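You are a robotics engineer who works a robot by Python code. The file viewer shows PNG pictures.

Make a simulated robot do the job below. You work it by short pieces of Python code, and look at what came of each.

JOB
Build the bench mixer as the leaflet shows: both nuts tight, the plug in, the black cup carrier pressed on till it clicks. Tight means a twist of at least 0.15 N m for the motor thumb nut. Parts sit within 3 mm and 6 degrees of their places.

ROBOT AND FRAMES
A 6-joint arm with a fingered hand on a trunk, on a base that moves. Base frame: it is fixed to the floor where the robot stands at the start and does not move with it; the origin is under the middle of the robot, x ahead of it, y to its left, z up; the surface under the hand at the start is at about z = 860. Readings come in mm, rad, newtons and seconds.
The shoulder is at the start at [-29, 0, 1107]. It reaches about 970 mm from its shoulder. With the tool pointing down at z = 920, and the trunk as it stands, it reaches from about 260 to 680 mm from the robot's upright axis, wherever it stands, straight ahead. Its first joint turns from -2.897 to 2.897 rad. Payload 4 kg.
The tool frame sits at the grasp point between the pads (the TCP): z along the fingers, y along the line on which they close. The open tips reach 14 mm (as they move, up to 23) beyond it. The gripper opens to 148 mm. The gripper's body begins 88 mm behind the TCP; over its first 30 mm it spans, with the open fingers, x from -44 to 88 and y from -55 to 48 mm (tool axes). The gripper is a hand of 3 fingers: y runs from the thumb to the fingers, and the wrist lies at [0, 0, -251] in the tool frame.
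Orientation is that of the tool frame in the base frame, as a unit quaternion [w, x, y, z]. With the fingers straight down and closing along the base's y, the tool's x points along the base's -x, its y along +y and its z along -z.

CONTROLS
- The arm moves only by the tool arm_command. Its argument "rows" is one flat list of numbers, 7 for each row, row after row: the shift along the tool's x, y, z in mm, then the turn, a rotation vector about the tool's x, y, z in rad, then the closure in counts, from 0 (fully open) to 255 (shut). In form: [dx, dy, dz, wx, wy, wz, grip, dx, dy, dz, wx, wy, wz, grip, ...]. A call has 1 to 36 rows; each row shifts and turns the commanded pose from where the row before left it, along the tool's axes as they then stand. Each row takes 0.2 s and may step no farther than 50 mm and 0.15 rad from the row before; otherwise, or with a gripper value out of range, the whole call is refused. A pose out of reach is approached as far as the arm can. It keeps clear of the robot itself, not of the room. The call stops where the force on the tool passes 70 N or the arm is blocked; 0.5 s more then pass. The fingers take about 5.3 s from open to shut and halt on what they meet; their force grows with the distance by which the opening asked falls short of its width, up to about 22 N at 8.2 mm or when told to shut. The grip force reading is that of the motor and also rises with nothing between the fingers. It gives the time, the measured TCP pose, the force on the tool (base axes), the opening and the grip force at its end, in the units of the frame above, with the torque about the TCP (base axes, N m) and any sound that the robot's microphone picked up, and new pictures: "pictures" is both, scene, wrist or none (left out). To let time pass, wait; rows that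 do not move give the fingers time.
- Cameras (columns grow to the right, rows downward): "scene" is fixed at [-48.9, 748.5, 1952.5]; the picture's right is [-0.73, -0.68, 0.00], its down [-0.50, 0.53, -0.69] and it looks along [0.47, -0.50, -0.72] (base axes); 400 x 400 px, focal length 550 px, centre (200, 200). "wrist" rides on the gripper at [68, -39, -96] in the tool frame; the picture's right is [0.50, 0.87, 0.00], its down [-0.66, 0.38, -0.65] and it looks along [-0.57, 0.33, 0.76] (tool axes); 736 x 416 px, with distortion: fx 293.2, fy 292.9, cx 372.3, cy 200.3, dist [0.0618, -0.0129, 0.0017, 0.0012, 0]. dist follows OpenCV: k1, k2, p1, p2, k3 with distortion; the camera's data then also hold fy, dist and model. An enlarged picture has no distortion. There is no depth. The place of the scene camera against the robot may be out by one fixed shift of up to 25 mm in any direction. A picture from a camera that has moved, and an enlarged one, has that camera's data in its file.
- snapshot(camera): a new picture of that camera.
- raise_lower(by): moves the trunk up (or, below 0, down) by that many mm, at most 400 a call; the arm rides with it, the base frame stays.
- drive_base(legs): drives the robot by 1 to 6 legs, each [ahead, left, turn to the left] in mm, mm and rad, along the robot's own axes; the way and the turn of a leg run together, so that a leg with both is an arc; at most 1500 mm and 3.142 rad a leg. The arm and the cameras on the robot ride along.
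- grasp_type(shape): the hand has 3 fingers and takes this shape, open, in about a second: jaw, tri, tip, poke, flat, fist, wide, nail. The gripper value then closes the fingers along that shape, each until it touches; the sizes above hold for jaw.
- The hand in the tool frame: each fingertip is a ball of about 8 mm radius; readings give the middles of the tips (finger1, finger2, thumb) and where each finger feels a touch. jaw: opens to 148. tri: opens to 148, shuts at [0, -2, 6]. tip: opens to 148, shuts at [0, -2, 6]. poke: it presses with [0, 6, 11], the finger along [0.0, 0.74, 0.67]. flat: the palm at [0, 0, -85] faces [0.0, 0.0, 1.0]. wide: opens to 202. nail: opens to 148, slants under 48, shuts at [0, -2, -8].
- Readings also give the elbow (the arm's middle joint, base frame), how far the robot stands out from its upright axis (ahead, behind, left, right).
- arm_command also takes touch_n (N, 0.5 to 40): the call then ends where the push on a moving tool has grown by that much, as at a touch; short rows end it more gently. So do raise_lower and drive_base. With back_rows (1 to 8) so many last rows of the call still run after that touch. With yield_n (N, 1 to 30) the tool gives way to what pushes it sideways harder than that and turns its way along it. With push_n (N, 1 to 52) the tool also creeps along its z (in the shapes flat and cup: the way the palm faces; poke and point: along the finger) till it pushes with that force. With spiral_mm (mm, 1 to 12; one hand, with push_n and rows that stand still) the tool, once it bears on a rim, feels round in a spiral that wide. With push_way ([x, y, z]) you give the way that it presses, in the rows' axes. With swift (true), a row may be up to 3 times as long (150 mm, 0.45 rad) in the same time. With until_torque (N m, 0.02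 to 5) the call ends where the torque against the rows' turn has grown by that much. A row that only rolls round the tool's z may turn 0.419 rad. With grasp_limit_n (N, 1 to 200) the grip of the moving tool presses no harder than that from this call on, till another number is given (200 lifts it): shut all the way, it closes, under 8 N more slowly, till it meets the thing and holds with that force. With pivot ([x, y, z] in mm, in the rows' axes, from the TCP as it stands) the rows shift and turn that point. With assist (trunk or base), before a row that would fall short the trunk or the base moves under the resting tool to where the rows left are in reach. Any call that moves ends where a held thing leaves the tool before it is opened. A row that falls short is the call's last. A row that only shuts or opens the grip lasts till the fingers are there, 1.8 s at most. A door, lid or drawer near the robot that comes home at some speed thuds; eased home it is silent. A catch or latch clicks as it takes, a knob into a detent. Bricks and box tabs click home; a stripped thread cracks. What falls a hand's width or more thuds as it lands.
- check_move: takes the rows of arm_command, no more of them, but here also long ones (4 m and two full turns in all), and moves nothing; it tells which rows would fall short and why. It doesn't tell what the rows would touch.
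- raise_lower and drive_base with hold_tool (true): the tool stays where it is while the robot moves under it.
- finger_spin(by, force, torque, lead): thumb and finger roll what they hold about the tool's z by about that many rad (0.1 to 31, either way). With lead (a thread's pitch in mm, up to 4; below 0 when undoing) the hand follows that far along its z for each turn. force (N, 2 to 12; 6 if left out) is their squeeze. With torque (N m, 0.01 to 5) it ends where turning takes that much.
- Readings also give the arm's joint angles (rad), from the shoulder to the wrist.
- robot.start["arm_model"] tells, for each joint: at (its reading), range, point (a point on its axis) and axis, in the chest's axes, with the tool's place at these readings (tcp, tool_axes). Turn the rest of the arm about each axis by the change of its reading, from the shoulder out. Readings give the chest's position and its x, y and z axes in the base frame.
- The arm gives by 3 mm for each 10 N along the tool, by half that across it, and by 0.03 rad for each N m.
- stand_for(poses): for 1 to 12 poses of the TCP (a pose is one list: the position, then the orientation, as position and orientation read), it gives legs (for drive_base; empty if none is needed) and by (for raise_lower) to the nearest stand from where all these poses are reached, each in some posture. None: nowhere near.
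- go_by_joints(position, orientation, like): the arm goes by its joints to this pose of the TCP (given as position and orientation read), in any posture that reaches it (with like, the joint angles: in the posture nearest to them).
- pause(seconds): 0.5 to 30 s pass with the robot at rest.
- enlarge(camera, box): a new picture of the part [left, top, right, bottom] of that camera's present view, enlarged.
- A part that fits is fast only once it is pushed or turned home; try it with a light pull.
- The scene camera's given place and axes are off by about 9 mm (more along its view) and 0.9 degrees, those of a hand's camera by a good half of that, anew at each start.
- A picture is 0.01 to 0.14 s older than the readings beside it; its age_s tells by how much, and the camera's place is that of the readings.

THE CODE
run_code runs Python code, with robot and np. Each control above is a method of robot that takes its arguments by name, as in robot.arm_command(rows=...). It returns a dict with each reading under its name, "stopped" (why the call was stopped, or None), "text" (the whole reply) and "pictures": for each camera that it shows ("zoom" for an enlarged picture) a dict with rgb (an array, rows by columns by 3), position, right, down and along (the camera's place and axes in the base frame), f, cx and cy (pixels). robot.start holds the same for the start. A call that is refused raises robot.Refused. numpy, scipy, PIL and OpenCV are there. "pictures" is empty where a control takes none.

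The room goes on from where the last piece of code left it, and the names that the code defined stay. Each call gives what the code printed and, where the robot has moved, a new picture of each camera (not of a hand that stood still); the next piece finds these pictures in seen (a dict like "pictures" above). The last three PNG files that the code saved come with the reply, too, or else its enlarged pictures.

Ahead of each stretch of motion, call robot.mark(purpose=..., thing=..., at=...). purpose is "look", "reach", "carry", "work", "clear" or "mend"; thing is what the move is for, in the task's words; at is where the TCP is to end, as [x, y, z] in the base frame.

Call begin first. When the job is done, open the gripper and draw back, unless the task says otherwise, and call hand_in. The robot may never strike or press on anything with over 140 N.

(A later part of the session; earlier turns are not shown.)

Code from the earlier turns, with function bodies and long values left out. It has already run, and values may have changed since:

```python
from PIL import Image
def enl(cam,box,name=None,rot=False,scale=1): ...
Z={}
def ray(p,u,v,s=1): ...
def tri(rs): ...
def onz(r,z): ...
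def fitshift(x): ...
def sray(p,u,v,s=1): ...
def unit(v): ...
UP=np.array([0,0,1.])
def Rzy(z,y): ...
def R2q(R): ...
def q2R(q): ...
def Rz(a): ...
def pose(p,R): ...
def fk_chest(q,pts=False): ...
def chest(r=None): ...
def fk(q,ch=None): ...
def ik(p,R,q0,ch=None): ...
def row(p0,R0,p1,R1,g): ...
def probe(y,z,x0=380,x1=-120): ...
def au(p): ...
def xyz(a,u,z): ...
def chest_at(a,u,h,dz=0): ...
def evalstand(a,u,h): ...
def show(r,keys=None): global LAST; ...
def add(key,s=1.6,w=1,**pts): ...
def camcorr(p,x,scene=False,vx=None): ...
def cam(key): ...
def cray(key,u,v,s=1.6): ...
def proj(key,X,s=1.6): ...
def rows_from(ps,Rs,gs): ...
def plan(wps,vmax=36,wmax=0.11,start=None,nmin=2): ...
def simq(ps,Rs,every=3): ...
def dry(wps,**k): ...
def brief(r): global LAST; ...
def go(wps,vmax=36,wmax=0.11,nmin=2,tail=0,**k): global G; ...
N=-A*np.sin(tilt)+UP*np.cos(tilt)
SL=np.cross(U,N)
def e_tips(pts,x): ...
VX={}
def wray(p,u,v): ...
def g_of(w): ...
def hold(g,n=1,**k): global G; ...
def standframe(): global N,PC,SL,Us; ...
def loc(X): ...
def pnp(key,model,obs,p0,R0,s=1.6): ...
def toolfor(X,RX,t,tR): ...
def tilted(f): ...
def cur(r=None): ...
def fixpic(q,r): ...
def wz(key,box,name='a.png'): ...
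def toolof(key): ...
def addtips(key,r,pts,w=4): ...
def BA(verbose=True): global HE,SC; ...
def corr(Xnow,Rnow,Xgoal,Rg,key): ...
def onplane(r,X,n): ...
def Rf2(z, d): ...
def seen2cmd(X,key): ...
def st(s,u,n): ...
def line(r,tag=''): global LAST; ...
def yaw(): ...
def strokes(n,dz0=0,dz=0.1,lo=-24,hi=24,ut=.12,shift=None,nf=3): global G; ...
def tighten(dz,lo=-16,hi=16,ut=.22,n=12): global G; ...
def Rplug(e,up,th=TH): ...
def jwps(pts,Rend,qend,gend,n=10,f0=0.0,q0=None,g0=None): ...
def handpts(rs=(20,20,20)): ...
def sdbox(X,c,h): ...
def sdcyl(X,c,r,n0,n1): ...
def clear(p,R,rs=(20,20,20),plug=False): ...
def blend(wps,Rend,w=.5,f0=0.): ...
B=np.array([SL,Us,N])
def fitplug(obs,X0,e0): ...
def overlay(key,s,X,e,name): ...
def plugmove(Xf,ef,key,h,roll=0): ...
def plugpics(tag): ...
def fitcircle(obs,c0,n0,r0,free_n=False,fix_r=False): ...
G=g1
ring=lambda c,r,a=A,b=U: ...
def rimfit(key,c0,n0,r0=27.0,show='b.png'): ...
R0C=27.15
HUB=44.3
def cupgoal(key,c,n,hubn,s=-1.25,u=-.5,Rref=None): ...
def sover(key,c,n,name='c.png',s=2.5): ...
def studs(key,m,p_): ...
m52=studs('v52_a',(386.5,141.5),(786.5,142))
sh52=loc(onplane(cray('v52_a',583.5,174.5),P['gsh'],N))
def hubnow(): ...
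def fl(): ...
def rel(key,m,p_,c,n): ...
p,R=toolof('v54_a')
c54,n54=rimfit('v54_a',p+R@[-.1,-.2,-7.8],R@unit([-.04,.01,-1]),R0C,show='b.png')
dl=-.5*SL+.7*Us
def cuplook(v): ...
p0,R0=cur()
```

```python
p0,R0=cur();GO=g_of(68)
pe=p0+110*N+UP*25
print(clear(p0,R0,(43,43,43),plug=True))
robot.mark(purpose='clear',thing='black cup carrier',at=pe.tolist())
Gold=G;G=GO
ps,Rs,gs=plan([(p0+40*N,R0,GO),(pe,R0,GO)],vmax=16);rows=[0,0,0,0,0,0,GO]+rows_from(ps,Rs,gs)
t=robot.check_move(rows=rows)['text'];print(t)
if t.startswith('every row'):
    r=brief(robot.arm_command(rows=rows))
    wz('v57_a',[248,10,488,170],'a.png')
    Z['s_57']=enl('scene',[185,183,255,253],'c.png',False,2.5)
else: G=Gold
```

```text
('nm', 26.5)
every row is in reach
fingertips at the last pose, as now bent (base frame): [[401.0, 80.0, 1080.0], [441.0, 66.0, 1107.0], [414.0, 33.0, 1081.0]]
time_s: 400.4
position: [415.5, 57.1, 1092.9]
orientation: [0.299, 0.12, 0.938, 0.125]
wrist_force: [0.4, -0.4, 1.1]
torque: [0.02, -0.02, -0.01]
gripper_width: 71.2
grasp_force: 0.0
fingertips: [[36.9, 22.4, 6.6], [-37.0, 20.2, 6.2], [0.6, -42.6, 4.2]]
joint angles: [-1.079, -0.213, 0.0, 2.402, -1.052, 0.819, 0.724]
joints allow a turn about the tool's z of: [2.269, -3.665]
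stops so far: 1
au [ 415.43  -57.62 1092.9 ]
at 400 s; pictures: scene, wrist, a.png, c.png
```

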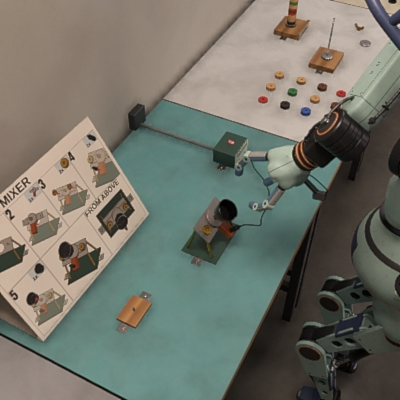

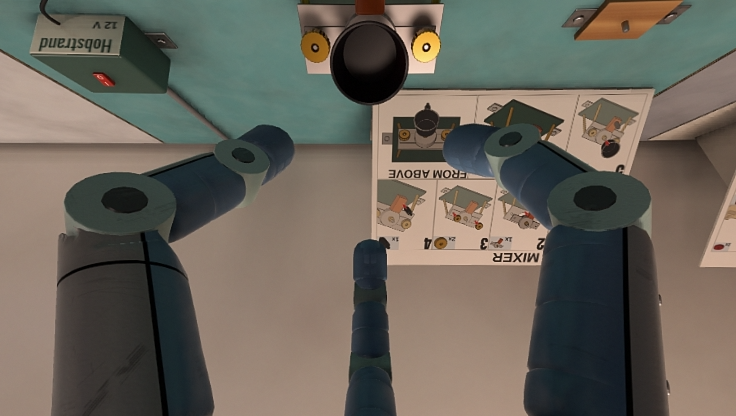

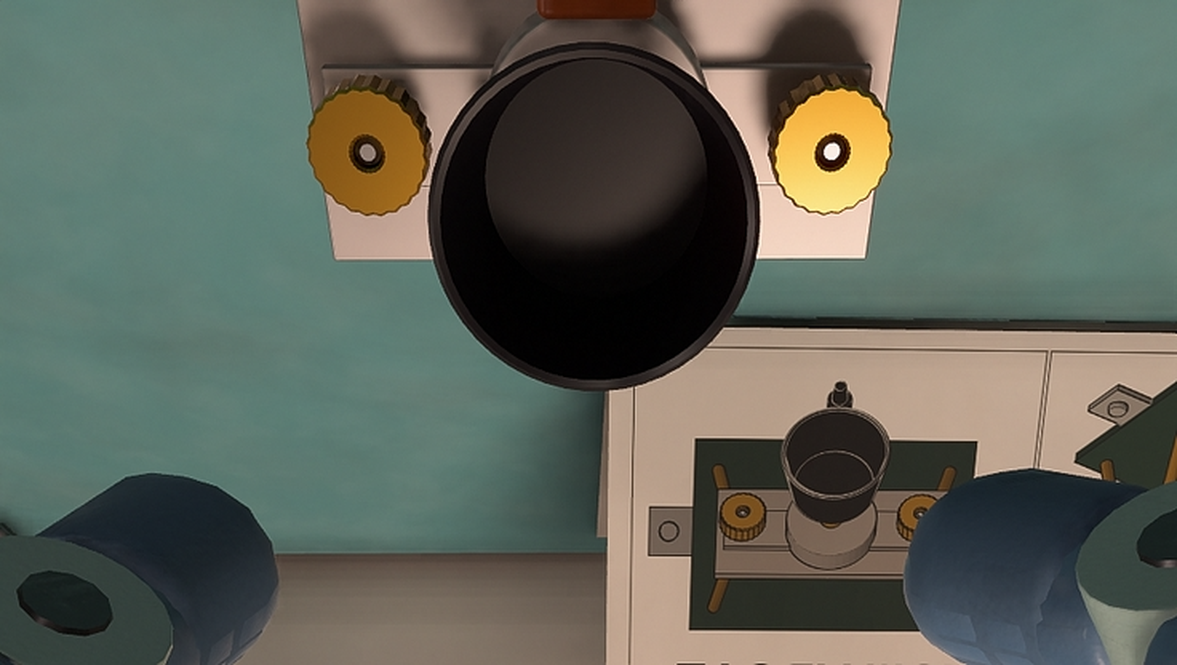

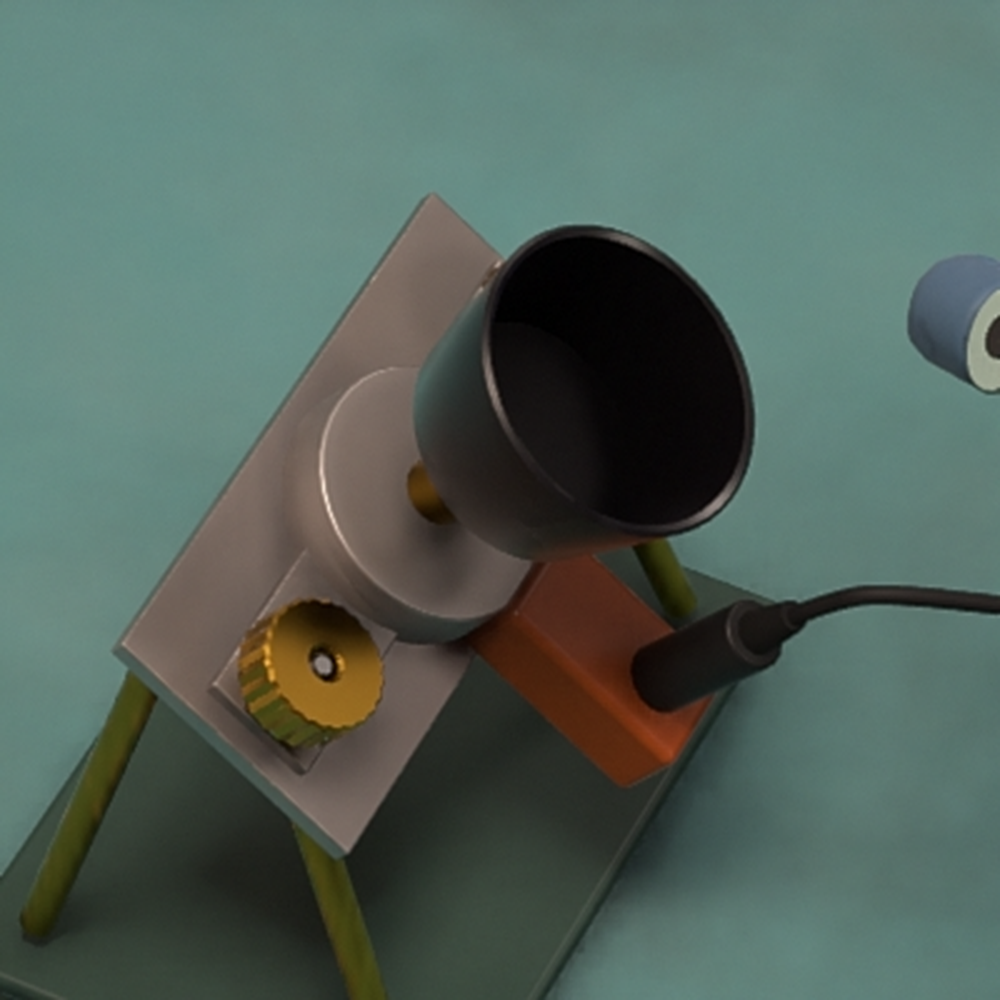

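```python
c0,n0,_=fitcircle([('v57_a',1.6,[(429,216),(760,216),(595,42),(595,391)])],st(-1.3,-1,65.5),N,R0C,fix_r=True)
c57,n57=rimfit('v57_a',c0,N,R0C,show=None)
rel('v57_a',(368,152.5),(832,151.5),c57,n57);print(loc(c57))
enl('wrist',[366,85,666,268],'a.png',True,1.6)
Z['s_58']=enl('scene',[180,175,260,255],None)
a=Image.fromarray(Z['s_52']['rgb']).resize((1000,1000),Image.LANCZOS).crop((480,520,830,820)).resize((700,600),Image.LANCZOS)
b=Image.fromarray(Z['s_58']['rgb']).resize((1000,1000),Image.LANCZOS).crop((480,520,830,820)).resize((700,600),Image.LANCZOS)
I=Image.new('RGB',(1400,600));I.paste(a,(0,0));I.paste(b,(700,0));I.save('b.png')
r=robot.snapshot(camera='scene');I=Image.new('RGB',(1600,800));I.paste(Image.fromarray(robot.start['pictures']['scene']['rgb']).resize((800,800),Image.LANCZOS),(0,0));I.paste(Image.fromarray(r['pictures']['scene']['rgb']).resize((800,800),Image.LANCZOS),(800,0));I.save('c.png')
```

```text
res [-0.1 -0.1  0.1  0.1]
72 pts, median res 0.03 in tool: c [ 16.37  -9.34 120.09] n [-0.03 -0.   -1.  ] tilt 1.53
v57_a [  0.27 -47.17  16.53] [ 0.2  42.71 16.48] span 89.87853683648562
hub-shaft [  0.55  -0.11 -13.23] rim-shaft [-0.23 -0.65 31.05] tilt [-1.01 -0.71 57.29]
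[-1.4  -3.4  65.68]
at 400 s; pictures: a.png, b.png, c.png
```

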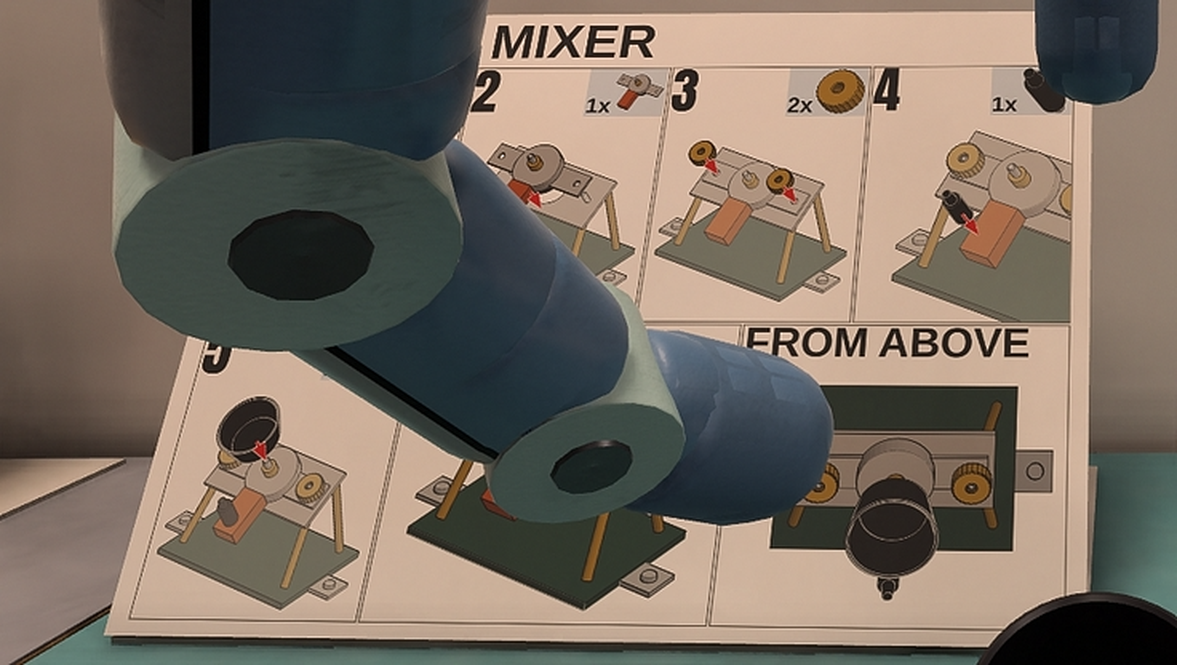

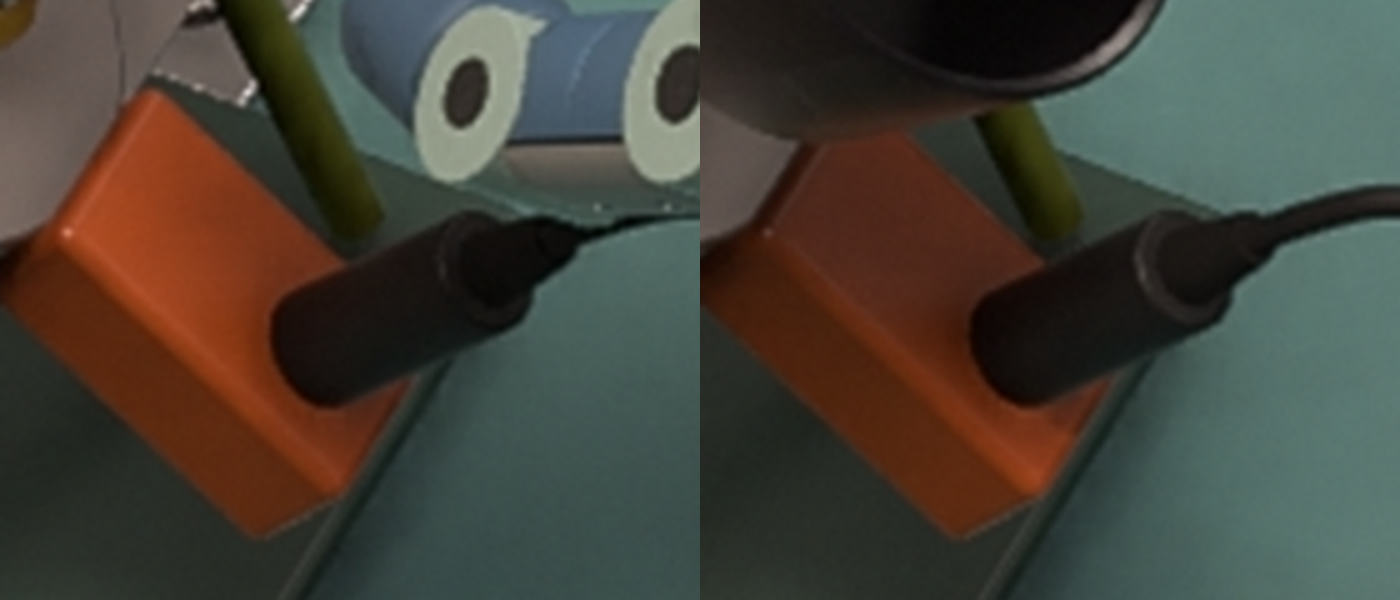

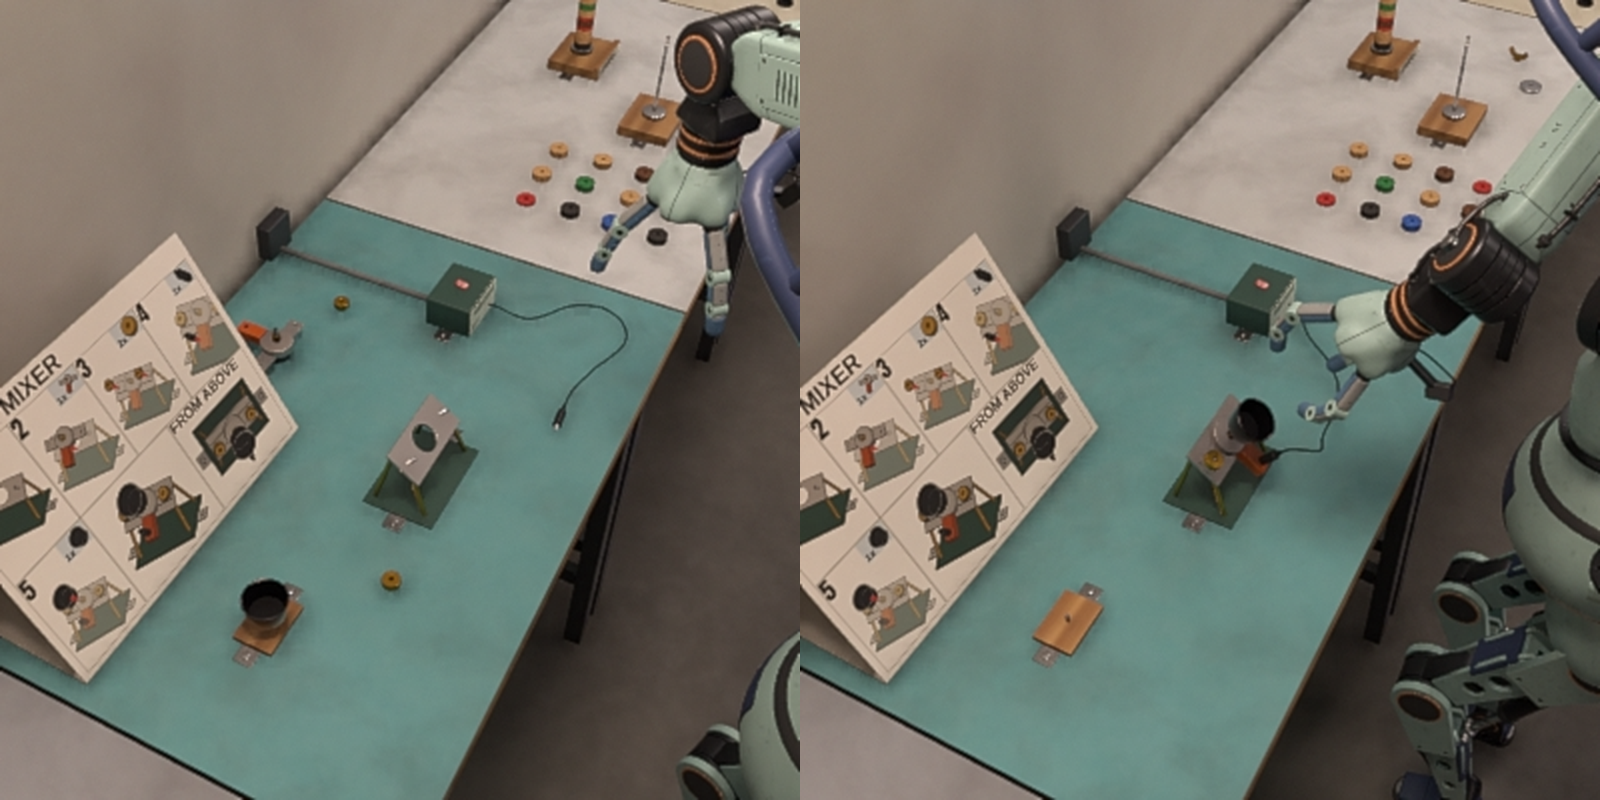

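Request:
hand_in()

```text
Handed in.
```

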